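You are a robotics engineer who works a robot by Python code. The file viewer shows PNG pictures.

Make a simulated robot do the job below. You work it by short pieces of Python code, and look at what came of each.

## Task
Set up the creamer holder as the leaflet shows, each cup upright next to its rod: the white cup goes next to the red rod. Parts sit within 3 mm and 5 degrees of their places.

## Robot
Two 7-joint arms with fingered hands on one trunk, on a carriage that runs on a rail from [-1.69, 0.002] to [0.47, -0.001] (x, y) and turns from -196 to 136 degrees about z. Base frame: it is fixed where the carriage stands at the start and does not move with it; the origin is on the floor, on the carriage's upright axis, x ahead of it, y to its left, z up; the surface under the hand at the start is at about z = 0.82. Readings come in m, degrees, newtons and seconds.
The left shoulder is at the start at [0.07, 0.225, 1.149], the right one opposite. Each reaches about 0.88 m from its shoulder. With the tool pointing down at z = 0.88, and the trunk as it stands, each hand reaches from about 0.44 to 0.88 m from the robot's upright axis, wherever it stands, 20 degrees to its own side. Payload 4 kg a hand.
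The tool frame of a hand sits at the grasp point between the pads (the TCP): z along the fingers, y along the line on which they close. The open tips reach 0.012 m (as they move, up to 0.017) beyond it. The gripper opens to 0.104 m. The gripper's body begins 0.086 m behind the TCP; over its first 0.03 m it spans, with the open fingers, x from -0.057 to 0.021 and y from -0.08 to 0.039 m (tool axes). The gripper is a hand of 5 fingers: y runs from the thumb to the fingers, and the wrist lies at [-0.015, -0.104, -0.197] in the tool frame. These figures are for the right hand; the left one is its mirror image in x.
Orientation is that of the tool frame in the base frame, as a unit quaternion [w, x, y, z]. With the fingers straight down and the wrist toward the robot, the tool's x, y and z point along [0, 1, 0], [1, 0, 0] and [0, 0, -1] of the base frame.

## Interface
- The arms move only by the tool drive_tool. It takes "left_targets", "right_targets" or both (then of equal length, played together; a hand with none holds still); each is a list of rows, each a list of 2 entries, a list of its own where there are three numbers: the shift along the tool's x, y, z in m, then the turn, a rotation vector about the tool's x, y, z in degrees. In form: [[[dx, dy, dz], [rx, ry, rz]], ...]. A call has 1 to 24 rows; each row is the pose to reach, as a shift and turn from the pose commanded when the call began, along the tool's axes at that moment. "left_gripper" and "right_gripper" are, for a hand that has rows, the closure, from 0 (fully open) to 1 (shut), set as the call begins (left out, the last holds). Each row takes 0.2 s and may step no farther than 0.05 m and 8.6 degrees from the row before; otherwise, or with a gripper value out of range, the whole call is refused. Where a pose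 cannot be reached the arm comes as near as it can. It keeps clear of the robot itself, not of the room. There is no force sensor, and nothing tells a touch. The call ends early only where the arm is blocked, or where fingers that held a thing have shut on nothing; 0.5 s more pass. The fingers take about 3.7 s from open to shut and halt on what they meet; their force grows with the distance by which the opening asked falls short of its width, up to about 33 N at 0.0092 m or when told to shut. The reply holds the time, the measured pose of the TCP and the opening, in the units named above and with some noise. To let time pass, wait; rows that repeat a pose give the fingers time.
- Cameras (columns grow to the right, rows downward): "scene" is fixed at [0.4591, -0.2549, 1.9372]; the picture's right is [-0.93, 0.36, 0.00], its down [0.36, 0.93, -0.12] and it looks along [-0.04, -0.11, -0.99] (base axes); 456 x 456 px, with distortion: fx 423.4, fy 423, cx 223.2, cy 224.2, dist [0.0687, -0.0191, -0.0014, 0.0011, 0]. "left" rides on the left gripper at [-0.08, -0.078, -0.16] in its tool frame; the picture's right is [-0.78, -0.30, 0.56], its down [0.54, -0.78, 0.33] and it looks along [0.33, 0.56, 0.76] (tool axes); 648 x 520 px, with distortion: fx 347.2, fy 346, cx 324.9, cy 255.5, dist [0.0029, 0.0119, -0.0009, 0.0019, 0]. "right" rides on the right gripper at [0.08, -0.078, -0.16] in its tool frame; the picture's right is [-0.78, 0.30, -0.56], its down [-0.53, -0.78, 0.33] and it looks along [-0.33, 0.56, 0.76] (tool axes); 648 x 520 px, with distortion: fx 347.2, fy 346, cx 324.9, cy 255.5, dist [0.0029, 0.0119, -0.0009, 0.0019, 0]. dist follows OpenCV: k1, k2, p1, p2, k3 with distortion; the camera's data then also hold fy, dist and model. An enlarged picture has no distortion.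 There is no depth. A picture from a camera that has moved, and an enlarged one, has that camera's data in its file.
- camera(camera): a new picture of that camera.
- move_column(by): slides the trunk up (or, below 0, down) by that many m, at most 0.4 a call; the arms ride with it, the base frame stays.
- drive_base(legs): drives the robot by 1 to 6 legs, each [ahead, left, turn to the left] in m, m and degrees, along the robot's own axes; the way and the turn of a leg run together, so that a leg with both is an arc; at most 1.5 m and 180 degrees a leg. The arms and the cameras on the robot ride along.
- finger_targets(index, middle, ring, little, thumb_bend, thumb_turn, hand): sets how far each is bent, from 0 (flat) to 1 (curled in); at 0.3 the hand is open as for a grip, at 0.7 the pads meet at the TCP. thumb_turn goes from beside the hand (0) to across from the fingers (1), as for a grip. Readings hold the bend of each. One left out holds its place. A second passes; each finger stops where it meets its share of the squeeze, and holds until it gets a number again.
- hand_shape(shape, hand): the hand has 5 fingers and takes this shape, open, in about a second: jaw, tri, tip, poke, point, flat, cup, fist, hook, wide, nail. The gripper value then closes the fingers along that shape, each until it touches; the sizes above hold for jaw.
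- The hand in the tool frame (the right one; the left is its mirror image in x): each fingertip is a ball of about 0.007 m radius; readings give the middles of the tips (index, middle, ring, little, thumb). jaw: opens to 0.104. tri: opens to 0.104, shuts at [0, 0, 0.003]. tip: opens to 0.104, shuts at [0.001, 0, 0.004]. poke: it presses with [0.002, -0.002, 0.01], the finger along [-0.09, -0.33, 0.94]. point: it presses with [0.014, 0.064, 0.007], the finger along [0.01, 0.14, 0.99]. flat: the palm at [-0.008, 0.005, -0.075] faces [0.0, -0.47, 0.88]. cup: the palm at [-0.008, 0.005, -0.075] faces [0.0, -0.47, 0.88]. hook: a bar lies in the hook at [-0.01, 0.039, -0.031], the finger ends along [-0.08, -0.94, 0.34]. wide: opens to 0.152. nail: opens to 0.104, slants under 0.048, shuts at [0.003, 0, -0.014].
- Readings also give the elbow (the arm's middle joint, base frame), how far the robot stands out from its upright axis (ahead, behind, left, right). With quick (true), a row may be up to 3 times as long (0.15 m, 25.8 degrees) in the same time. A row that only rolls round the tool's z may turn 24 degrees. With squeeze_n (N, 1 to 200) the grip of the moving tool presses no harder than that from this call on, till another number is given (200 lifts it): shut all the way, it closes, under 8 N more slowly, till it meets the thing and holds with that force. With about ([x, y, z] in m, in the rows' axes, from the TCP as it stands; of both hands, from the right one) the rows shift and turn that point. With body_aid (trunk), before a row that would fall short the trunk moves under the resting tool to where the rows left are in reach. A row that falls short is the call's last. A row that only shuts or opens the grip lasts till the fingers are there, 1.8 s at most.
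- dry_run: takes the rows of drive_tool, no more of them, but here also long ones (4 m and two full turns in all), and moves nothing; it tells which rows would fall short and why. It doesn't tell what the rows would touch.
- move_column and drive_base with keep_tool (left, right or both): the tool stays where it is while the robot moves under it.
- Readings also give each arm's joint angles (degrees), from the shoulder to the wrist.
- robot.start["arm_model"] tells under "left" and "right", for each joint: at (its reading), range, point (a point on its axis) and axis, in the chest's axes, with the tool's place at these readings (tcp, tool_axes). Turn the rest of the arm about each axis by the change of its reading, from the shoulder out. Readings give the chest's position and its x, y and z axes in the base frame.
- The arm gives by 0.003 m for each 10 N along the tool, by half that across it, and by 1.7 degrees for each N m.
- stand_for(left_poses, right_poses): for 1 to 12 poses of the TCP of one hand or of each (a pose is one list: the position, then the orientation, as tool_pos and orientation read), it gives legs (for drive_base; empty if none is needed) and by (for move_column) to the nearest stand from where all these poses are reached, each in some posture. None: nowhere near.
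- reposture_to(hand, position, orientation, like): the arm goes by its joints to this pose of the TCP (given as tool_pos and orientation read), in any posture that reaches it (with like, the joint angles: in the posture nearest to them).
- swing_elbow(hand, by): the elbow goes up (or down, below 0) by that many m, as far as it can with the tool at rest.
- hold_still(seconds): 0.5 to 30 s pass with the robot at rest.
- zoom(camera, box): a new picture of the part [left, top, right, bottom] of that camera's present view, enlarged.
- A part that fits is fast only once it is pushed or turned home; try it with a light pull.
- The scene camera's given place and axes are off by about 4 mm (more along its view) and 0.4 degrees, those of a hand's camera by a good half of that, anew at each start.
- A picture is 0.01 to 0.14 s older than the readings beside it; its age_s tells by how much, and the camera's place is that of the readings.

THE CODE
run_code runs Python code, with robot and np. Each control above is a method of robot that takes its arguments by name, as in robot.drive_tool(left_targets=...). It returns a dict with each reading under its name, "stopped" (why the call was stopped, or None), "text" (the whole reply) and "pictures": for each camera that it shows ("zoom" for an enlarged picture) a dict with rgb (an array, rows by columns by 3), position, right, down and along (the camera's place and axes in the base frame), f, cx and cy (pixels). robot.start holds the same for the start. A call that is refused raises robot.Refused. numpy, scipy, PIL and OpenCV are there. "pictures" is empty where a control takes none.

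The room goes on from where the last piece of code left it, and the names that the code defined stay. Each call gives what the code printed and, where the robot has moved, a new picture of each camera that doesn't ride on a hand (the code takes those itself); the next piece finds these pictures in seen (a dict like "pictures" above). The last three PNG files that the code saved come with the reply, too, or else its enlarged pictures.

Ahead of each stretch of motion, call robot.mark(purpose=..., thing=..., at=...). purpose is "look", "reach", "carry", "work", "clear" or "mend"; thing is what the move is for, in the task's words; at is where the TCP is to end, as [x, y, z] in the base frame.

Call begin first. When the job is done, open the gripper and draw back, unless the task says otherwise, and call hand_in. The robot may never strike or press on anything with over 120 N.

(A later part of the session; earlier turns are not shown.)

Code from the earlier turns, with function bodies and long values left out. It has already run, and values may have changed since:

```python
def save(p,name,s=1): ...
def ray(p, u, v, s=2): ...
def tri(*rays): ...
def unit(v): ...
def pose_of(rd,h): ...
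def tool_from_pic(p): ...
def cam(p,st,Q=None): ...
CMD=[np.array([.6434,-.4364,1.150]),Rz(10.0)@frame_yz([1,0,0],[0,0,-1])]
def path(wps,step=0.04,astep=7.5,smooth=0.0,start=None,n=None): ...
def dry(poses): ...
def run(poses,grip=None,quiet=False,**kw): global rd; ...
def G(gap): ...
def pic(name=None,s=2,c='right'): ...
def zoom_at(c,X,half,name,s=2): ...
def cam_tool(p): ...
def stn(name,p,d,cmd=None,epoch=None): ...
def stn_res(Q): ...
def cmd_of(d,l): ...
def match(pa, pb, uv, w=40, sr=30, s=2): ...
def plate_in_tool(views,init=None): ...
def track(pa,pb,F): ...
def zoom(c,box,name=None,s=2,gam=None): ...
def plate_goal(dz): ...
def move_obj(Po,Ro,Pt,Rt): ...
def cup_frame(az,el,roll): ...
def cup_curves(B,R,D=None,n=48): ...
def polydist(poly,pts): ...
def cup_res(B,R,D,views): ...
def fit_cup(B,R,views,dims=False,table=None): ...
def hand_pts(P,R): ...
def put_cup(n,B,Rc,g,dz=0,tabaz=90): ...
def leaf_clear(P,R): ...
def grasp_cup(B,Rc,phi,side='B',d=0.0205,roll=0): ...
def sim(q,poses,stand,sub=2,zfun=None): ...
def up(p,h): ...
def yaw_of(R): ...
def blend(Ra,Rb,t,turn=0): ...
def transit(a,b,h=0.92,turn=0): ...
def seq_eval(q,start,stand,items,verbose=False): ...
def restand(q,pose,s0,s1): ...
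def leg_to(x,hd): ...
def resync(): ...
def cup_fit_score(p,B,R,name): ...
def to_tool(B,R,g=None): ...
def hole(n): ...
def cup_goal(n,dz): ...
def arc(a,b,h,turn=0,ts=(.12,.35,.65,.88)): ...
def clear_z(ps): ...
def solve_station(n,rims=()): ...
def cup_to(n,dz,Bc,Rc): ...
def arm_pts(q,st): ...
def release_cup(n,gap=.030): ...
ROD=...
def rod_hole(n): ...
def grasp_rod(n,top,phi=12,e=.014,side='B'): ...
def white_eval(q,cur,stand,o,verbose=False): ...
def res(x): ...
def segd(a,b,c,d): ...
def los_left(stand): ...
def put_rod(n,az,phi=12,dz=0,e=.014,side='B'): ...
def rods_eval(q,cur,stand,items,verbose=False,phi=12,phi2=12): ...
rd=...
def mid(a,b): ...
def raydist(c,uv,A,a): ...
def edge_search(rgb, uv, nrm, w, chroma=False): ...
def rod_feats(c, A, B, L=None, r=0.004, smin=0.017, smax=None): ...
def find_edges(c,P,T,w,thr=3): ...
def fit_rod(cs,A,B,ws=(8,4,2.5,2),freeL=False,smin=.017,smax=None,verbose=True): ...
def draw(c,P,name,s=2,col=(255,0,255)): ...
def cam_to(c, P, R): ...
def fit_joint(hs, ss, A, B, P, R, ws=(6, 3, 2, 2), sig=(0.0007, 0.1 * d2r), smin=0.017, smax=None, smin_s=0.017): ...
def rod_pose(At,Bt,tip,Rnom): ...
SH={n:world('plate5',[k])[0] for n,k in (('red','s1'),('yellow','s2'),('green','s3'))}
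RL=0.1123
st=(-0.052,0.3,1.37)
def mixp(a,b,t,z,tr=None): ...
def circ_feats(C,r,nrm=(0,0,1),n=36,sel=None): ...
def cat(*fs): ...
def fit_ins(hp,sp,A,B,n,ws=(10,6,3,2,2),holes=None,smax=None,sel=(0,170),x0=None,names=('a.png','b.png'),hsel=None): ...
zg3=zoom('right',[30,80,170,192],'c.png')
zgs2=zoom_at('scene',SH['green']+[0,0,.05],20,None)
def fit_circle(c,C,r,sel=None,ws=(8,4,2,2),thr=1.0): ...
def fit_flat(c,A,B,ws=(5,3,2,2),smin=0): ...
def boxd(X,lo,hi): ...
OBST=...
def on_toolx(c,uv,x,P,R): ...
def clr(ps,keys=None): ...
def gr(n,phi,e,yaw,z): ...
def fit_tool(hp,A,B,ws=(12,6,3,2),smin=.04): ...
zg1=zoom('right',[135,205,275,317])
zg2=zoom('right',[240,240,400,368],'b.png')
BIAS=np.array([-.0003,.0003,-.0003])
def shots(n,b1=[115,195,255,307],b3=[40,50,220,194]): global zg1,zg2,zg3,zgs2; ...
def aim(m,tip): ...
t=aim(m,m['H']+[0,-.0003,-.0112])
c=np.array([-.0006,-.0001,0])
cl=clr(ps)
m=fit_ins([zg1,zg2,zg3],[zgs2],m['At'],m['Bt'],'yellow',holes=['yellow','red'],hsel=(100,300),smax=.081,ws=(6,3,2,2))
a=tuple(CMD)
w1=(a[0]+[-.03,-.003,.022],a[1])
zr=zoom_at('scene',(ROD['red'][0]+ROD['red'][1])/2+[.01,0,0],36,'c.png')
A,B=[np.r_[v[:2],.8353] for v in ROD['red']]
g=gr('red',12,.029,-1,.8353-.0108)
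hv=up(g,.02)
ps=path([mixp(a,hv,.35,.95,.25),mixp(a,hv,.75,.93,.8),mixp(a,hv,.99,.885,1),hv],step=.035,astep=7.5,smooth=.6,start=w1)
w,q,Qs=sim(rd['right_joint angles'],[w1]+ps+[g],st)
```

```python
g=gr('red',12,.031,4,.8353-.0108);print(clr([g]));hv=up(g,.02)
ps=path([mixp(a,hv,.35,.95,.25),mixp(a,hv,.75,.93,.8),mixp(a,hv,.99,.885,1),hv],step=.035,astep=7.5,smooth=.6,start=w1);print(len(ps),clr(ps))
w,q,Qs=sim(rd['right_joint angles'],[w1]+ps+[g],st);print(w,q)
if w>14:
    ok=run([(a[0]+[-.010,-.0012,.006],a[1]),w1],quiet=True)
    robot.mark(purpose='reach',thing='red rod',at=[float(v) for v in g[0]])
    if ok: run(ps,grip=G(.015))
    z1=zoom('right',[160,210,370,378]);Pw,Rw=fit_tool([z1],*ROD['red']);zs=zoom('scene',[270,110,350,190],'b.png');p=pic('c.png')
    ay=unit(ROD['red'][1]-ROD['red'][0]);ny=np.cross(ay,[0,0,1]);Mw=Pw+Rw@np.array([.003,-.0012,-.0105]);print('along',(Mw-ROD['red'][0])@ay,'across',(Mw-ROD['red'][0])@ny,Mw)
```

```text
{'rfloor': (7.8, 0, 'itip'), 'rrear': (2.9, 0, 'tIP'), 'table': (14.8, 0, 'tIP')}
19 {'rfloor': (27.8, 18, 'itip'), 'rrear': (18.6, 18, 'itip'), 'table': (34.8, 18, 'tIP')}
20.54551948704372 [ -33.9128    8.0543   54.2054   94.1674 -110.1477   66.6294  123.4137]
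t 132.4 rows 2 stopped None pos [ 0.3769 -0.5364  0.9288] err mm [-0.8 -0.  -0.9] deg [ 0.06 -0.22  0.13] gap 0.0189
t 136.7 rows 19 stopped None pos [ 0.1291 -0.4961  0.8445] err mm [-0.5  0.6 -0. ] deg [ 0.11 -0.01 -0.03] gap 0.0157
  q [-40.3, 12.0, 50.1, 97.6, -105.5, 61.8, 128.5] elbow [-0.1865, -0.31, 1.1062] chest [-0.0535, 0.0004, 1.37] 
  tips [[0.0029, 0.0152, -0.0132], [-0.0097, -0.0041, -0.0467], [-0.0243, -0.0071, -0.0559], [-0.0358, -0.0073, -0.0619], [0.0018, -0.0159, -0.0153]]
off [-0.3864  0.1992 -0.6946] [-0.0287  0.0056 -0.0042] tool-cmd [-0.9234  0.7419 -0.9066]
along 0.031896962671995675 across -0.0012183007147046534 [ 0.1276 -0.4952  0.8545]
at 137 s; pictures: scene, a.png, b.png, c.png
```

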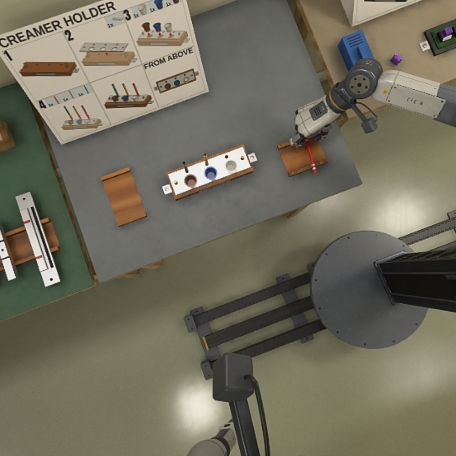

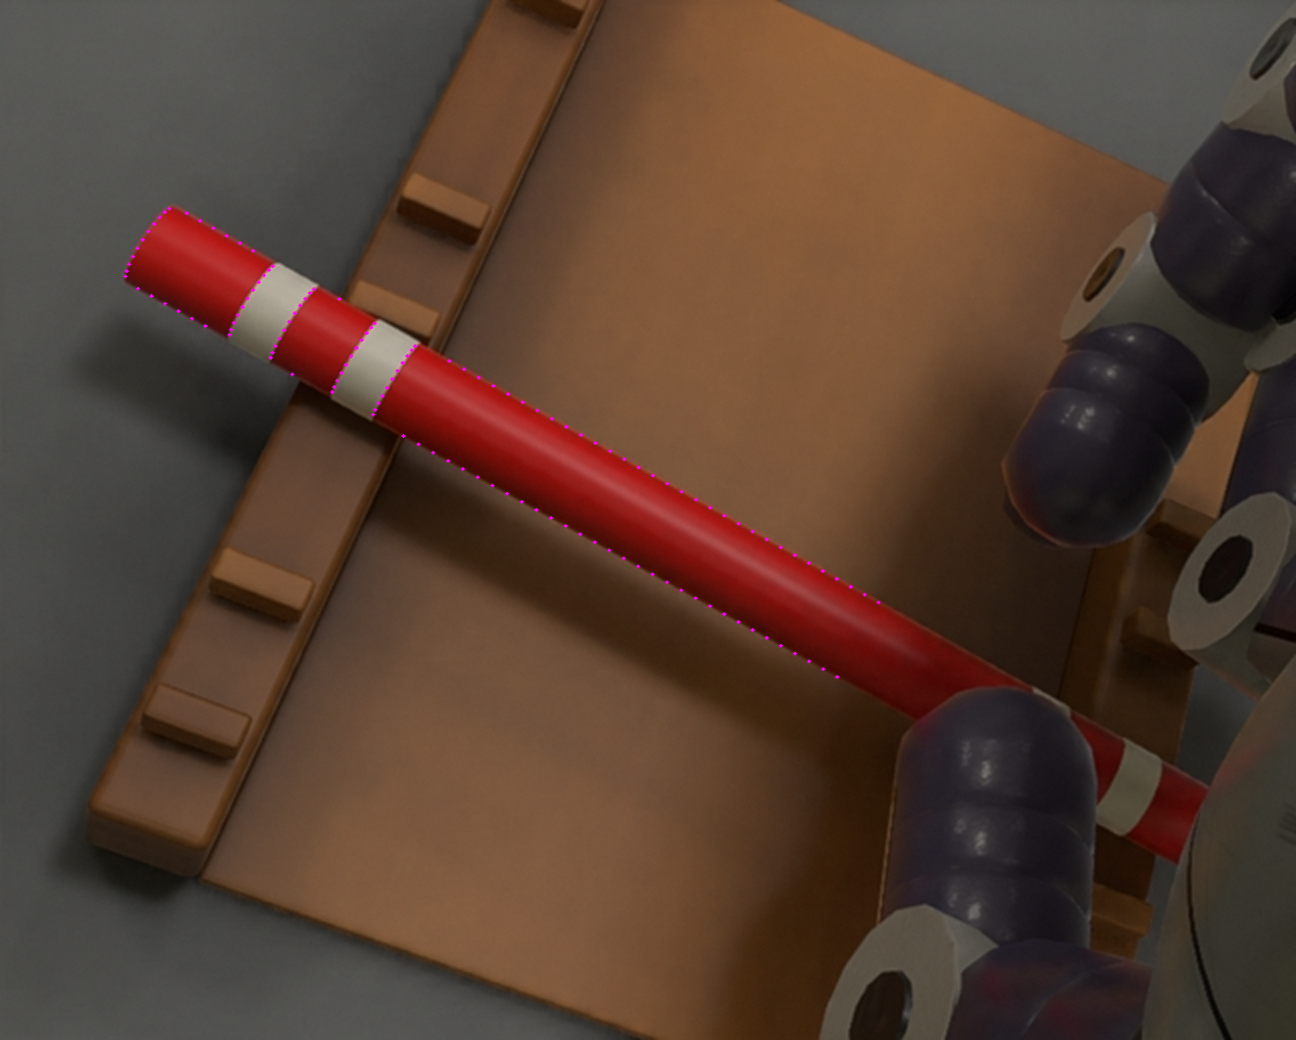

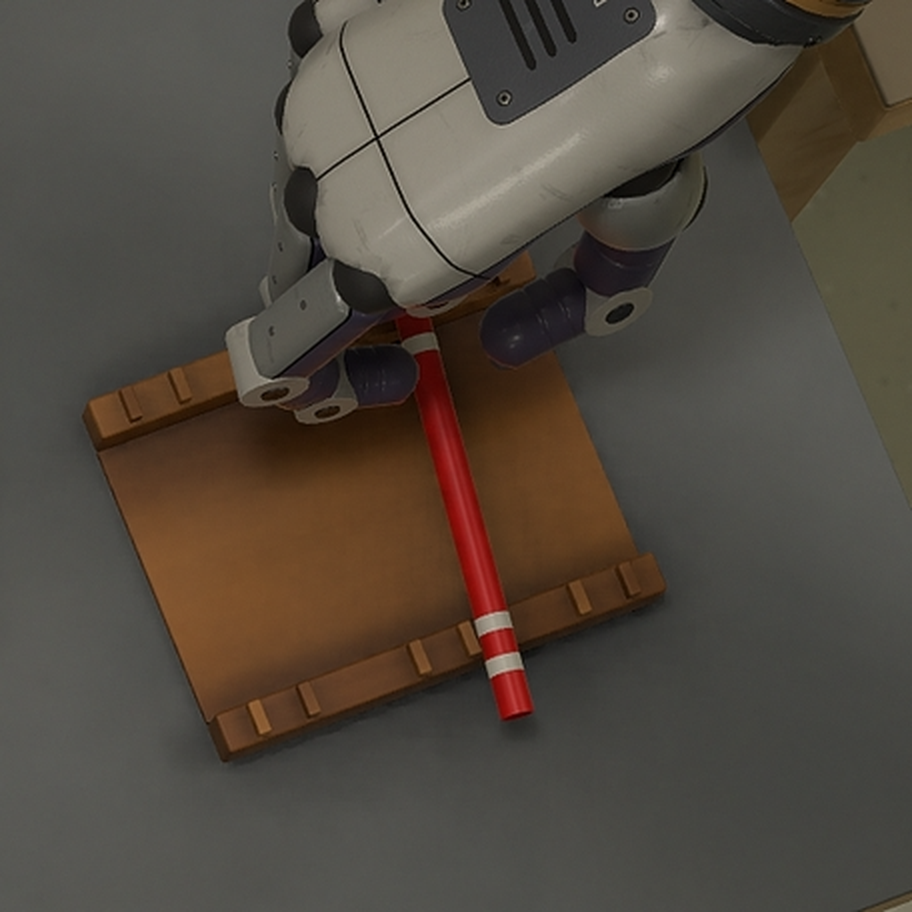

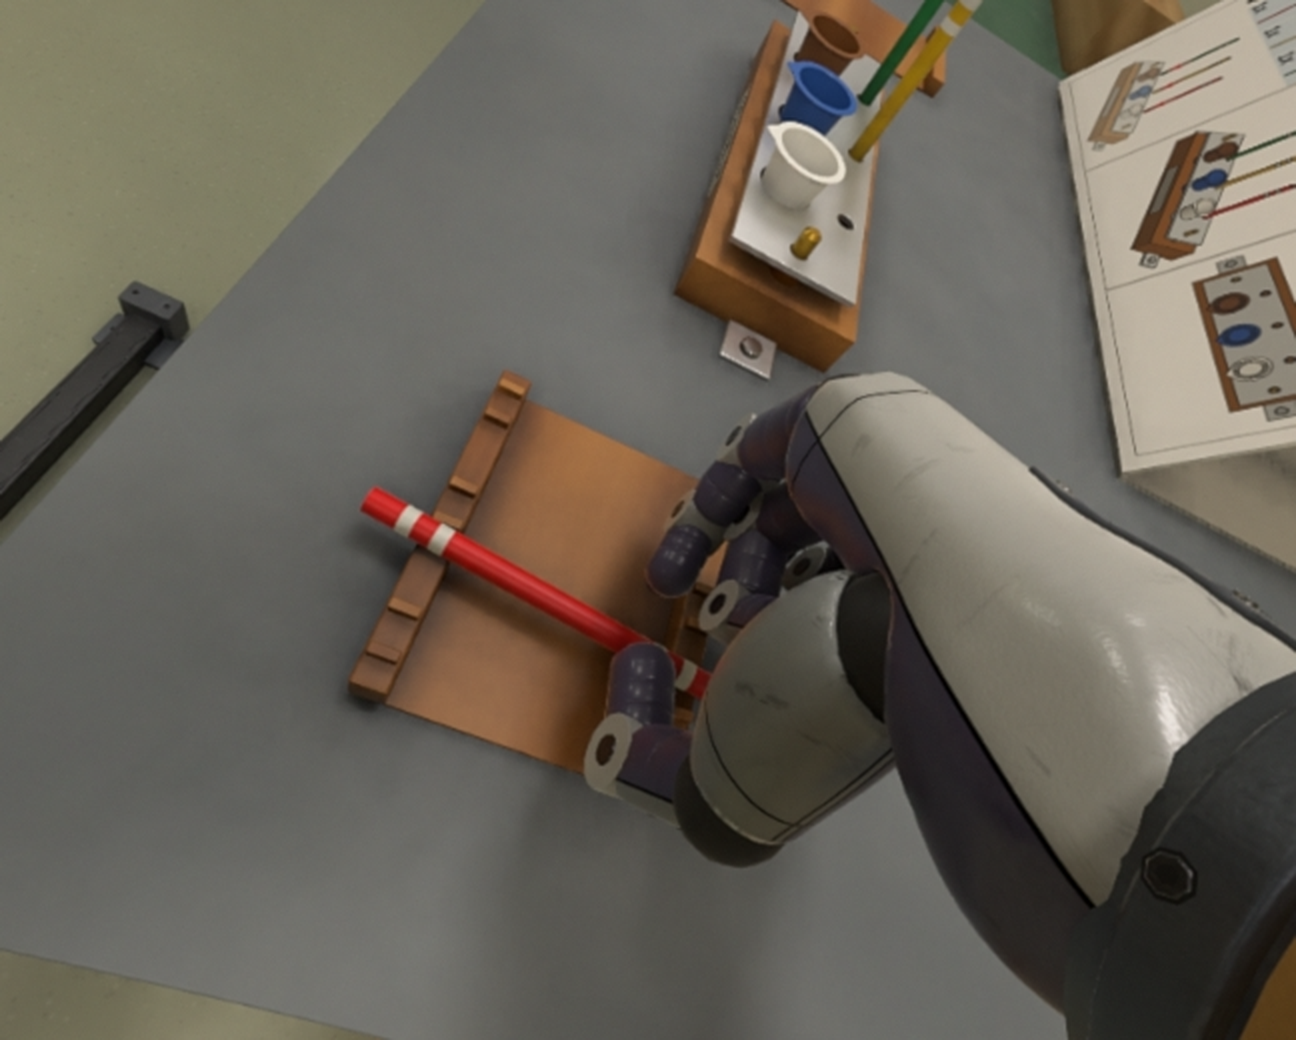

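```python
a=tuple(CMD);P=a[0]+ny*.0012-ay*.0008+[0,0,-.019];g=(P,a[1])
run([up(g,.012),up(g,.004),g])
z1=zoom('right',[160,210,370,378]);Pw,Rw=fit_tool([z1],*ROD['red']);print(Pw,Rw.T@(ROD['red'][0]+ay*.031-Pw));zs=zoom('scene',[280,120,340,180],'b.png')
```

```text
t 137.7 rows 3 stopped None pos [ 0.1311 -0.4978  0.825 ] err mm [ 0.4 -0.1 -0.5] deg [-0.05 -0.   -0.03] gap 0.0157
  q [-38.8, 12.1, 49.1, 94.2, -105.4, 60.5, 125.9] elbow [-0.1754, -0.313, 1.1035] chest [-0.0534, 0.0006, 1.37] 
  tips [[0.0029, 0.0152, -0.0132], [-0.0097, -0.0041, -0.0467], [-0.0243, -0.0071, -0.0559], [-0.0358, -0.0073, -0.0619], [0.0018, -0.0159, -0.0153]]
off [-0.9038  0.668  -0.0879] [ 0.0048 -0.0057 -0.0058] tool-cmd [-0.6372  0.8783 -0.6164]
[ 0.1301 -0.4968  0.8249] [ 0.0026 -0.0014 -0.0101]
at 138 s; pictures: scene, a.png, b.png
```

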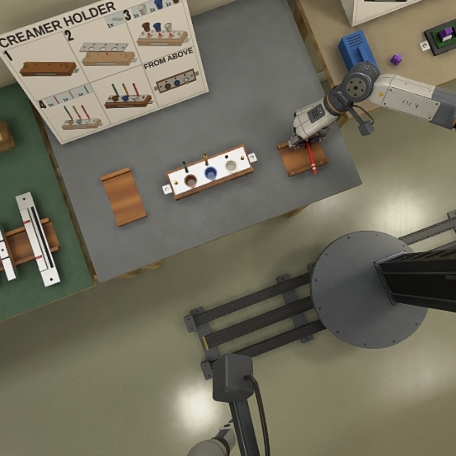

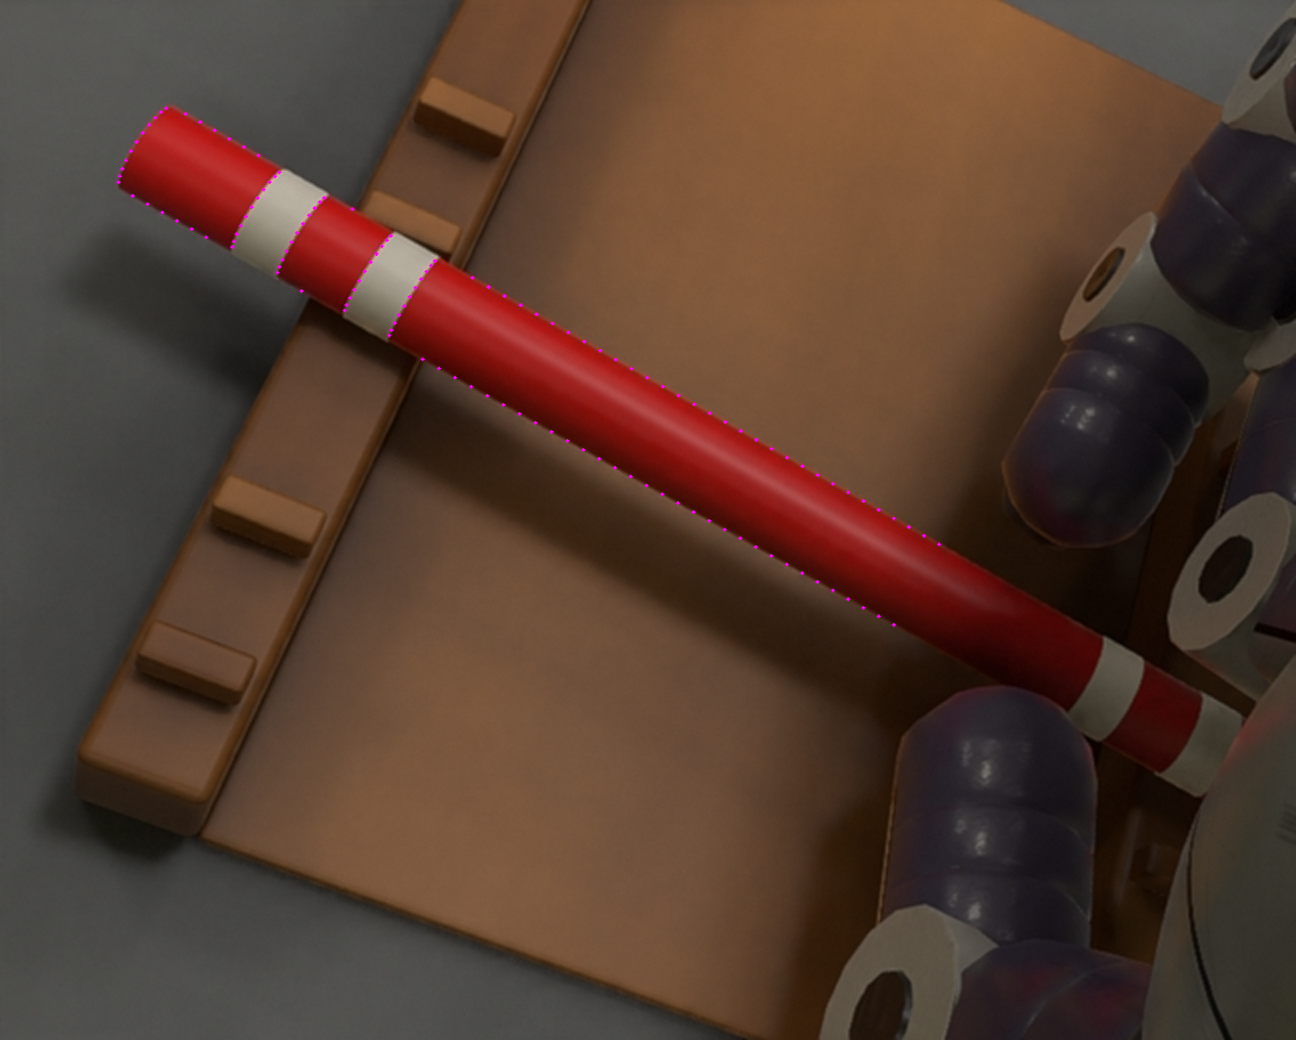

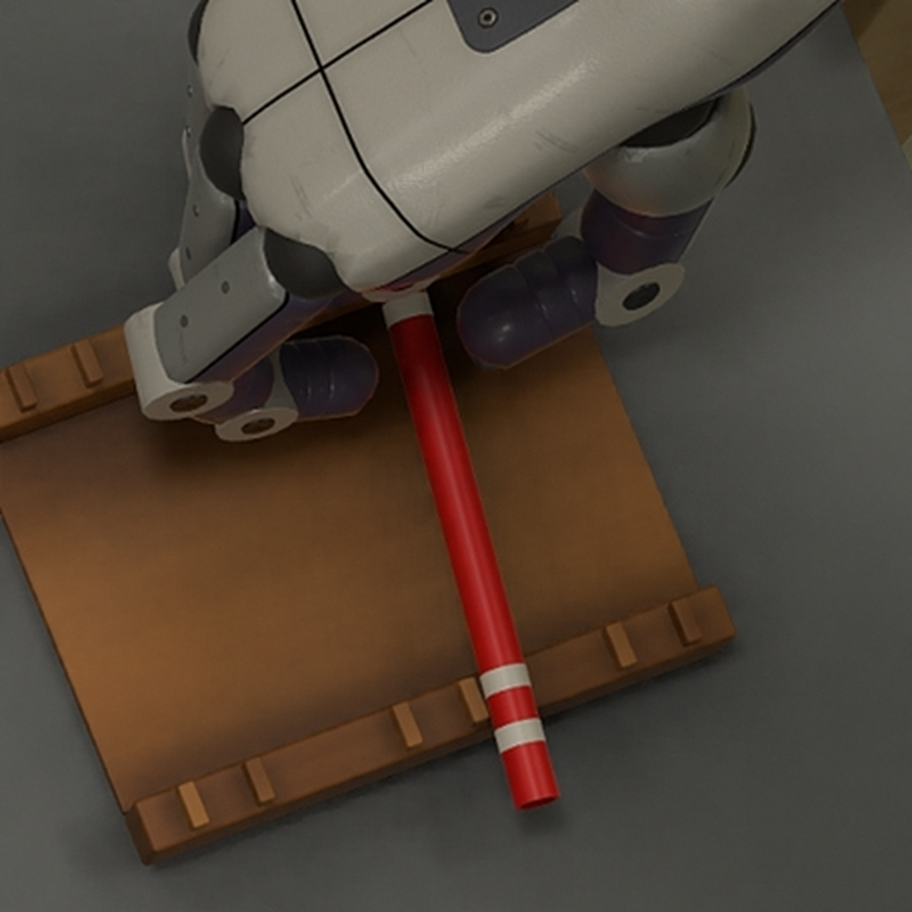

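```python
run([tuple(CMD)],grip=1.0,squeeze_n=5)
tgt=put_rod('red',186,12,-.0015,.031)
if rd['right_finger_gap']>.002:
    robot.mark(purpose='carry',thing='red rod',at=[float(v) for v in tgt[0]])
    g0=tuple(CMD);run([up(g0,h) for h in (.006,.014,.022,.030)])
p2=pic('a.png');zg1=zoom('right',[135,195,275,307]);zg2=zoom('right',[240,240,400,368],'b.png');zgs=zoom('scene',[280,115,345,180],'c.png')
```

```text
t 139.3 rows 1 stopped None pos [ 0.131  -0.4978  0.8252] err mm [ 0.3 -0.1 -0.3] deg [-0.05 -0.   -0.03] gap 0.0029
  q [-38.9, 12.0, 49.1, 94.3, -105.4, 60.5, 126.0] elbow [-0.1754, -0.313, 1.1035] chest [-0.0534, 0.0006, 1.37] 
  tips [[0.0036, 0.0057, -0.0139], [-0.0078, -0.0033, -0.0527], [-0.0232, -0.0078, -0.0606], [-0.0362, -0.0091, -0.0658], [0.003, -0.0104, -0.0152]]
t 140.5 rows 4 stopped None pos [ 0.1299 -0.4972  0.8564] err mm [-0.8  0.5  0.9] deg [-0.13  0.08 -0.02] gap 0.0027
  q [-41.3, 12.4, 50.7, 99.7, -105.4, 62.4, 130.3] elbow [-0.1879, -0.3139, 1.1143] chest [-0.0534, 0.0006, 1.37] 
  tips [[0.0036, 0.0057, -0.0139], [-0.0082, -0.0032, -0.0555], [-0.0257, -0.0056, -0.0646], [-0.0372, -0.006, -0.0694], [0.003, -0.0104, -0.0152]]
at 141 s; pictures: scene, a.png, b.png, c.png
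```

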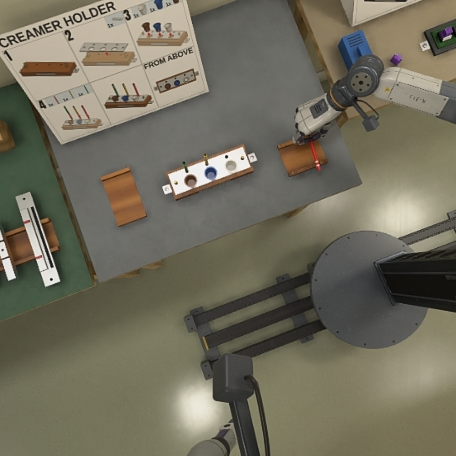

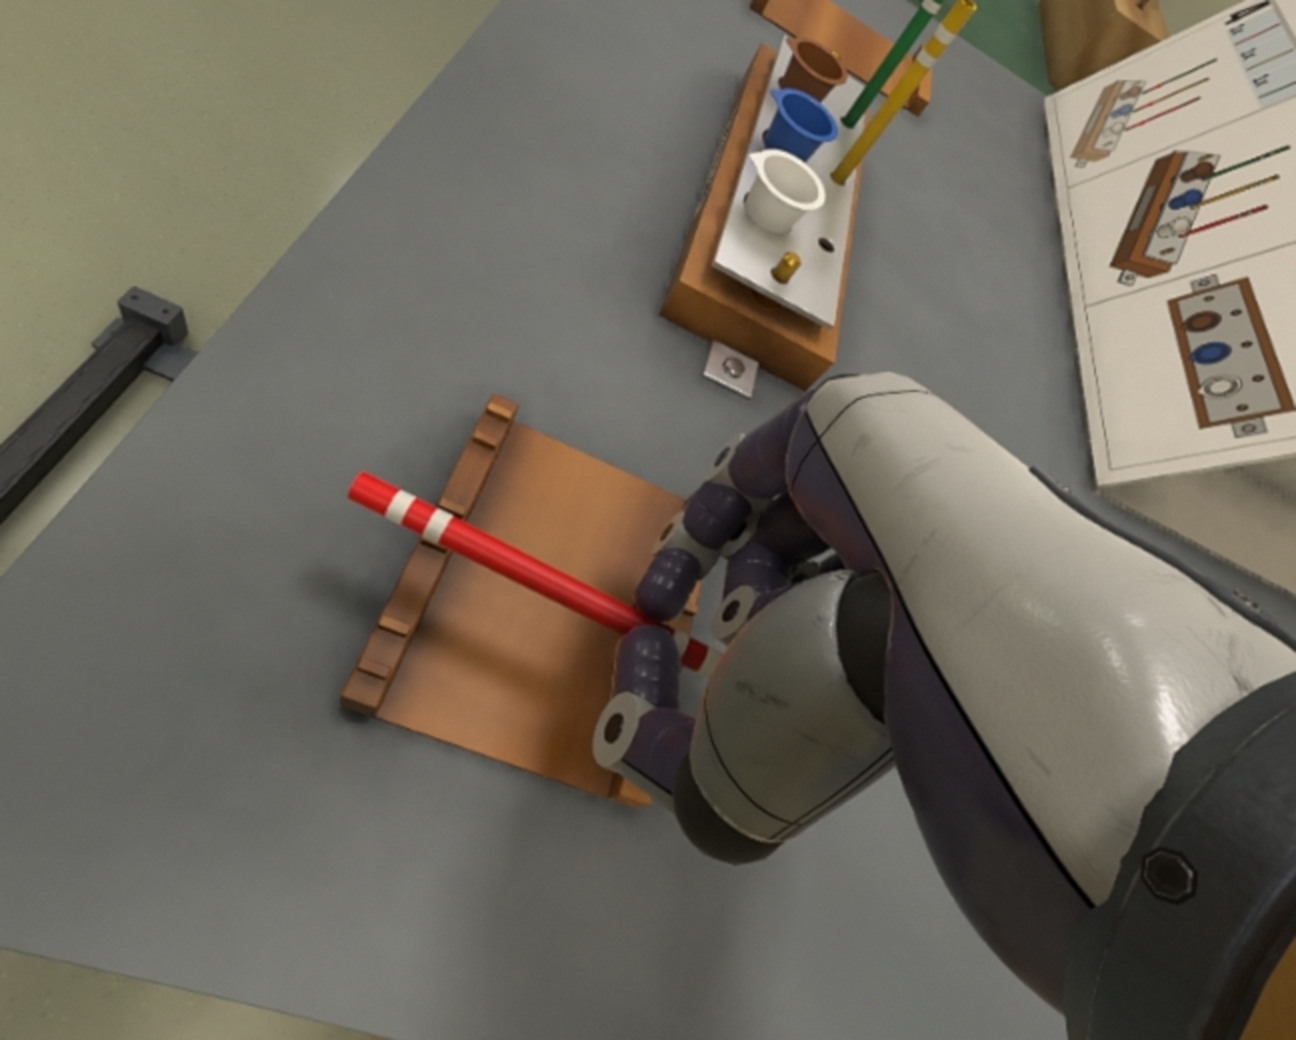

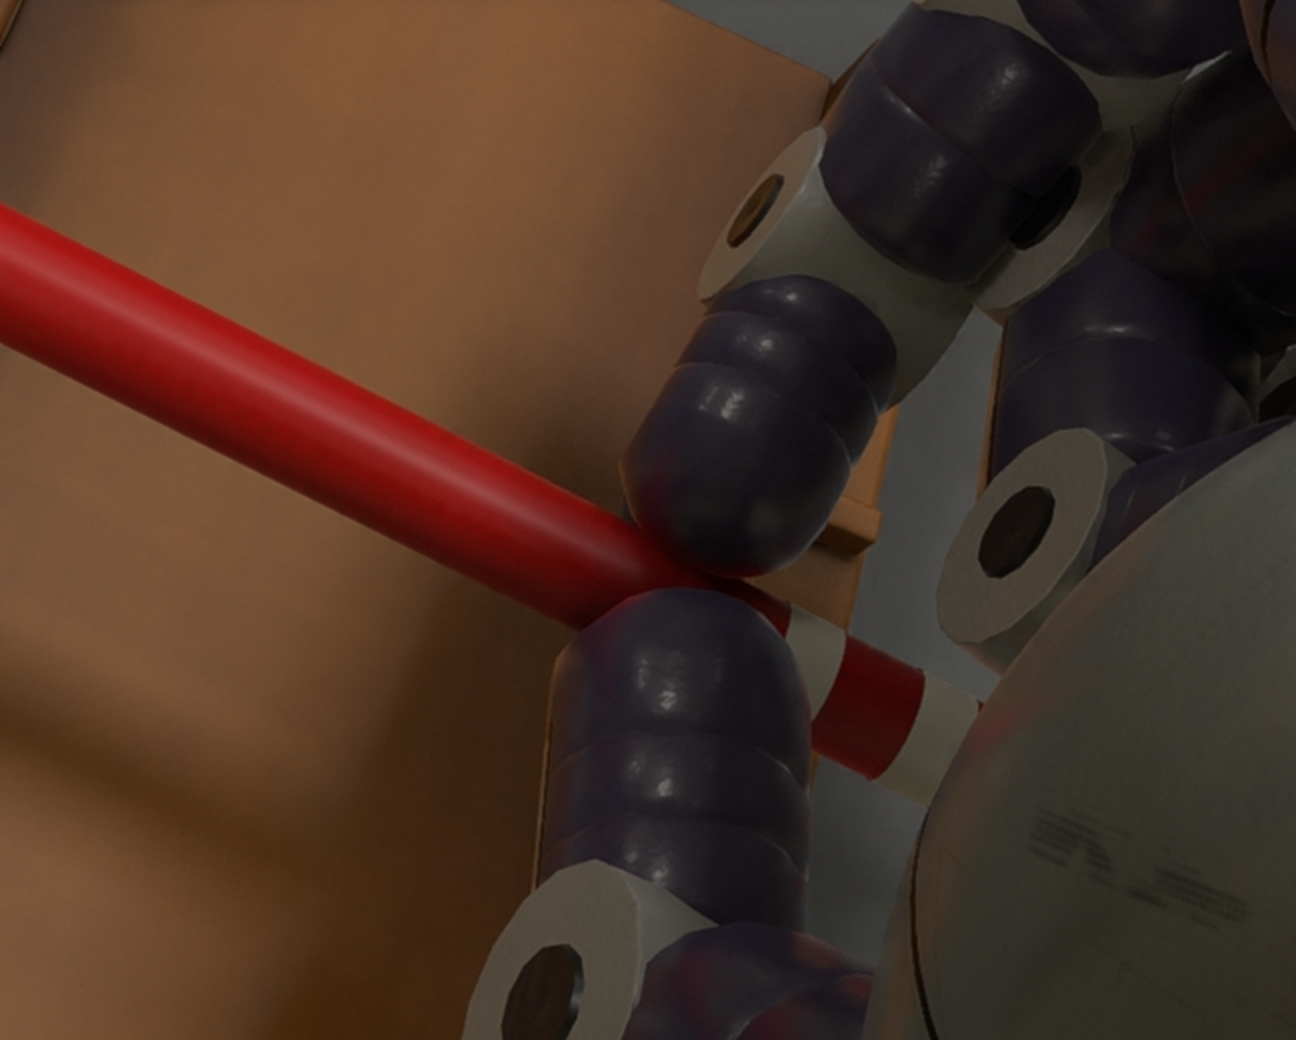

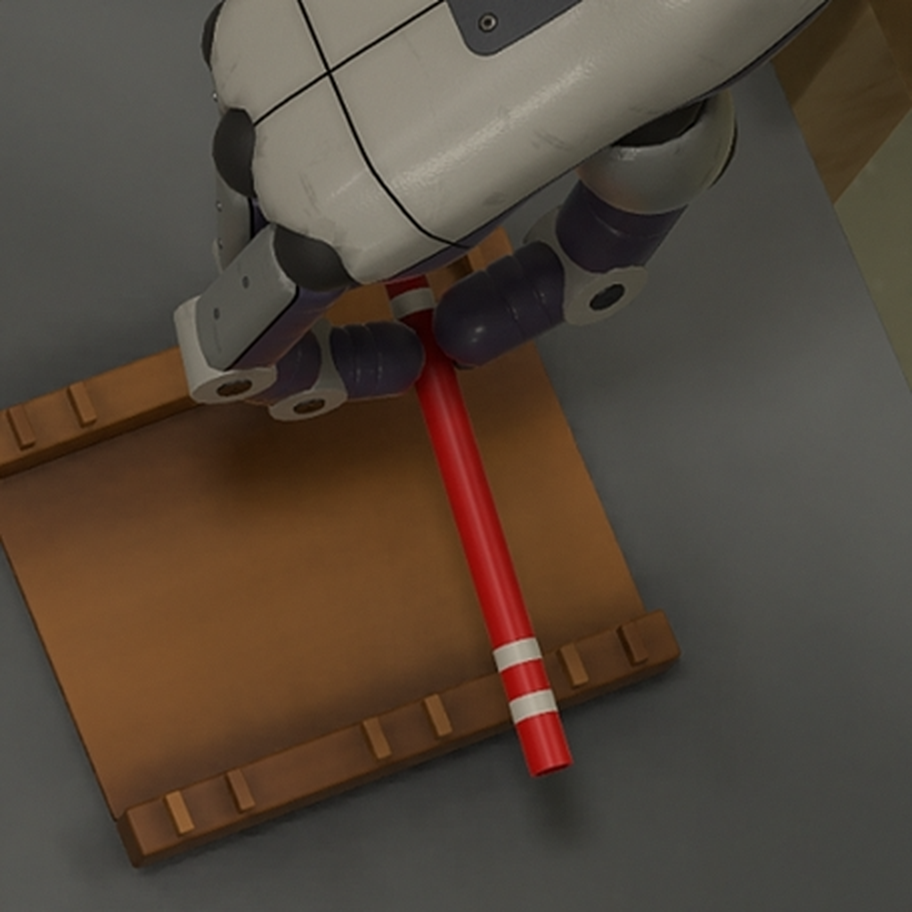

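```python
Pt,Rt=tool_from_pic(zg1);Pt=(Pt+pose_of(rd,'right')[0]+CMD[0]+BIAS)/3
B0,e=tri(ray(cam_to(cam_tool(p2),Pt,Rt),356,485),ray(cam(zgs,'scene'),551,770));print(B0,e)
Bt=Rt.T@(B0-Pt);At=Bt+unit(np.array([.003,-.002,-.0093])-Bt)*RL
cs=[cam_tool(zg1),cam_tool(zg2)];cS=cam(zgs,'scene')
At,Bt=fit_joint(cs,[cS],At,Bt,Pt,Rt,ws=(10,6,3,2,2),smin=.012,smin_s=.04)
draw(cs[0],rod_feats(cs[0],At,Bt,r=.00386)[0],'a.png');draw(cs[1],rod_feats(cs[1],At,Bt,r=.00386,smin=.009)[0],'b.png')
a=tuple(CMD);BIAS=np.array([-.0006,.0006,-.0002])
for az in (178,183):
    Rn=put_rod('red',az,12)[1]
    hov=rod_pose(At,Bt,SH['red']+[0,0,.0035]-BIAS,Rn);fin=up(hov,-.033)
    ps=path([mixp(a,hov,.05,.895,.08),mixp(a,hov,.3,.95,.4),mixp(a,hov,.65,.975,.8),mixp(a,hov,.97,.972,1),hov],step=.03,astep=7,smooth=.7)
    w,q,Qs=sim(rd['right_joint angles'],ps+[fin],st);print(az,len(ps),w,q.round(),'leaf',leaf_clear(*fin).min().round(3),clr(ps+[fin]))
for P,R in ps: print(P,'tip',P+R@Bt)
d=dry(ps+[fin])
```

```text
[ 0.1358 -0.4153  0.8633] [0.0003, 0.0003]
A [-0.0275 -0.0033 -0.0164] B [ 0.0816 -0.0001  0.0093] dir [0.973  0.0285 0.2291] L 0.11214 r [3.8616 3.7534] off [-0.2823  0.6841  0.0502] [-0.0184 -0.0002 -0.0349] med 0.16
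178 20 22.819259312081968 [-10.  26.  45.  61. -75.  85.  -8.] leaf 0.168 {'cups': (21.8, 20, 'iDIP'), 'table': (18.9, 20, 'cam')}
183 20 22.918594097783846 [ -7.  29.  43.  56. -75.  90. -11.] leaf 0.153 {'cups': (21.8, 20, 'iDIP'), 'table': (18.9, 20, 'cam')}
[ 0.1347 -0.4983  0.8688] tip [ 0.1367 -0.4164  0.874 ]
[ 0.143  -0.4997  0.8912] tip [ 0.1388 -0.4176  0.8907]
[ 0.1524 -0.5012  0.9049] tip [ 0.1423 -0.4199  0.8982]
[ 0.1621 -0.5028  0.9149] tip [ 0.1467 -0.4231  0.9018]
[ 0.1718 -0.5043  0.9245] tip [ 0.1517 -0.4272  0.9048]
[ 0.1816 -0.5059  0.9341] tip [ 0.1574 -0.432   0.9077]
[ 0.1915 -0.5075  0.9434] tip [ 0.1639 -0.4376  0.9101]
[ 0.2017 -0.5091  0.9504] tip [ 0.1715 -0.4439  0.9106]
[ 0.2125 -0.5109  0.9547] tip [ 0.1805 -0.451   0.9085]
[ 0.2234 -0.5126  0.9582] tip [ 0.1905 -0.4586  0.9059]
[ 0.2344 -0.5144  0.9617] tip [ 0.2013 -0.4666  0.9036]
[ 0.2453 -0.5162  0.9652] tip [ 0.213  -0.475   0.9019]
[ 0.2562 -0.5179  0.9687] tip [ 0.2255 -0.4837  0.9007]
[ 0.2676 -0.5198  0.972 ] tip [ 0.2392 -0.4926  0.8999]
[ 0.2817 -0.522   0.974 ] tip [ 0.2565 -0.502   0.8984]
[ 0.3001 -0.525   0.9739] tip [ 0.2787 -0.512   0.8957]
[ 0.3199 -0.5282  0.9729] tip [ 0.3031 -0.5221  0.8928]
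[ 0.3381 -0.5311  0.9685] tip [ 0.3257 -0.5308  0.8873]
[ 0.3501 -0.5331  0.9516] tip [ 0.3402 -0.5356  0.8701]
[ 0.354  -0.5337  0.9389] tip [ 0.3445 -0.5367  0.8574]
every row is in reach
right fingertips at the last pose, as now bent (base frame): [[0.339, -0.529, 0.905], [0.302, -0.539, 0.927], [0.298, -0.541, 0.945], [0.295, -0.541, 0.958], [0.338, -0.546, 0.907]]
at 141 s; pictures: scene, a.png, b.png
```

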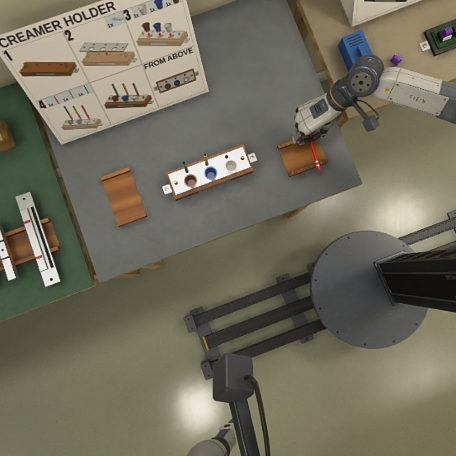

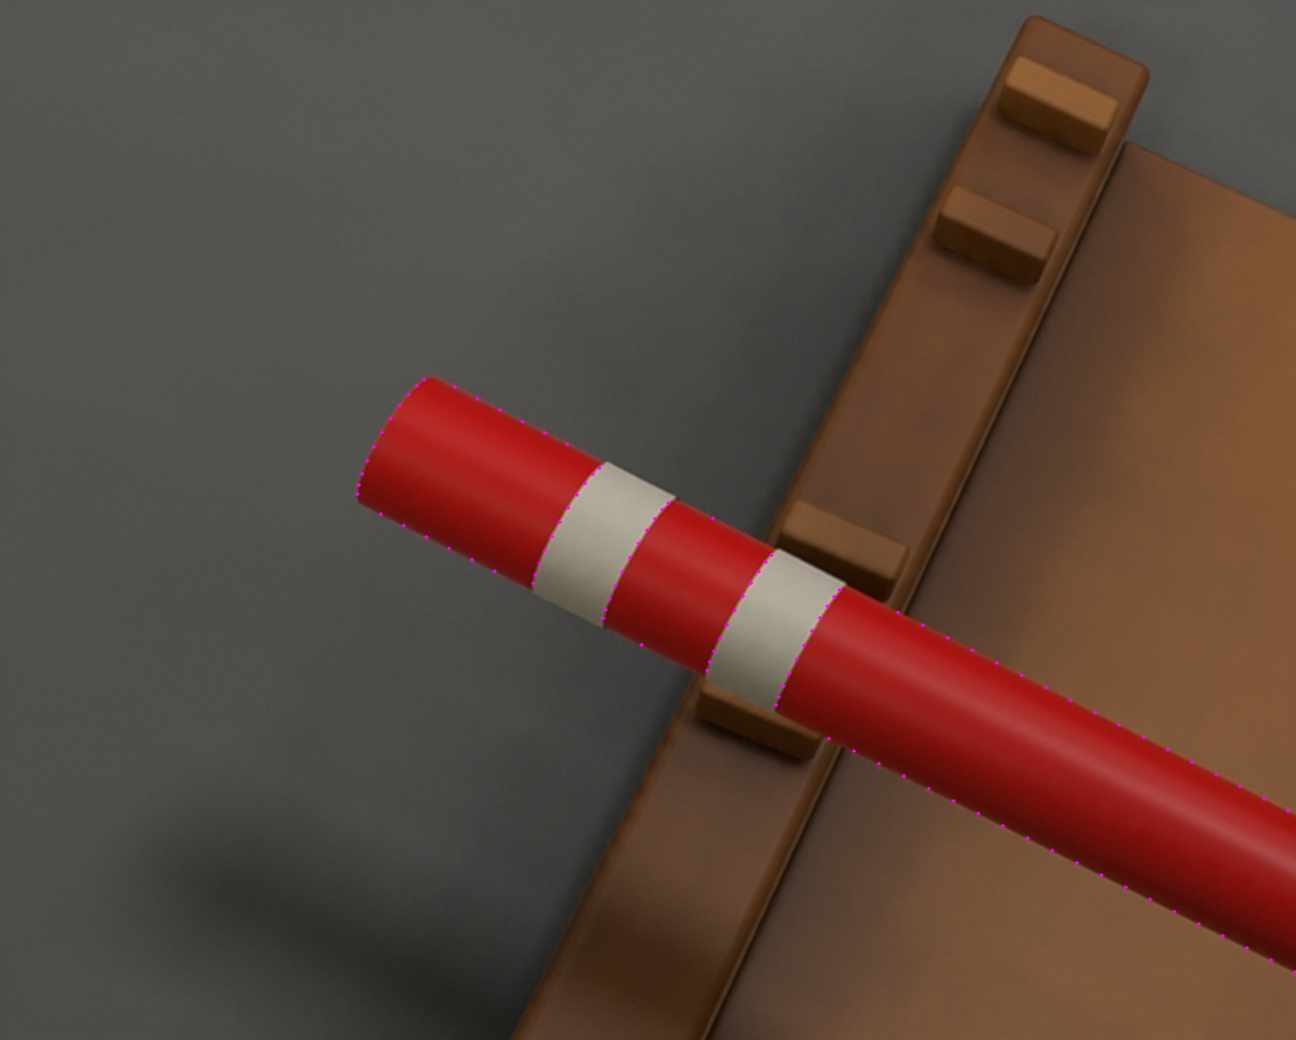

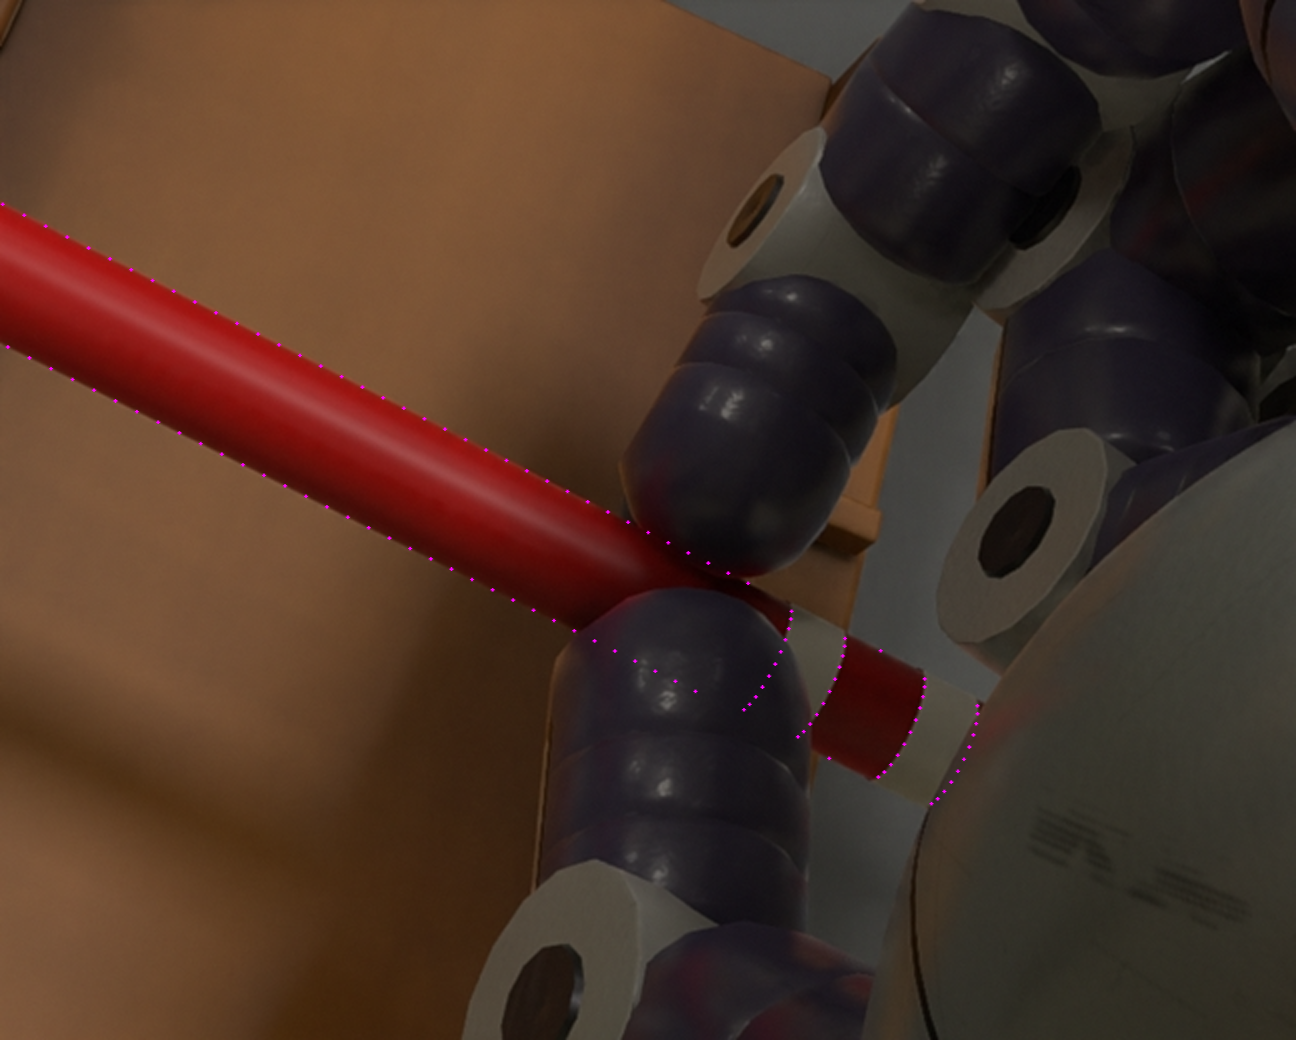

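```python
run(ps[:-1]+[up(hov,.003),hov])
shots('red',b3=[60,190,300,382]);p=pic('c.png')
m=fit_ins([zg1,zg2],[zgs2],At,Bt,'red',holes=['red'],hsel=(100,300))
```

```text
t 145.1 rows 21 stopped None pos [ 0.3543 -0.5337  0.9385] err mm [ 0.3 -0.  -0.4] deg [ 0.13 -0.13  0.18] gap 0.0027
  q [-9.9, 28.6, 45.0, 63.7, -74.0, 89.6, -4.4] elbow [-0.0169, -0.4024, 1.0804] chest [-0.0534, 0.0007, 1.3698] 
  tips [[0.0036, 0.0057, -0.0139], [-0.0082, -0.0032, -0.0555], [-0.0257, -0.0056, -0.0646], [-0.0372, -0.006, -0.0694], [0.003, -0.0104, -0.0152]]
At [-0.0276 -0.0033 -0.0162] Bt [ 0.0816 -0.0001  0.0092] L 0.1122 r [3.8583 3.7905 4.5459 4.5628] 
off [ 0.2728  0.5014 -0.3514] [-0.2567 -0.1221 -0.0032] dh [0.1387 0.2552] tool-cmd [-0.5375  0.3908 -0.8131]
tip-hole mm [ 0.0252 -0.4881  2.8719] top-hole [  0.1043  -0.423  115.0711]
at 145 s; pictures: scene, c.png, a.png, b.png
```

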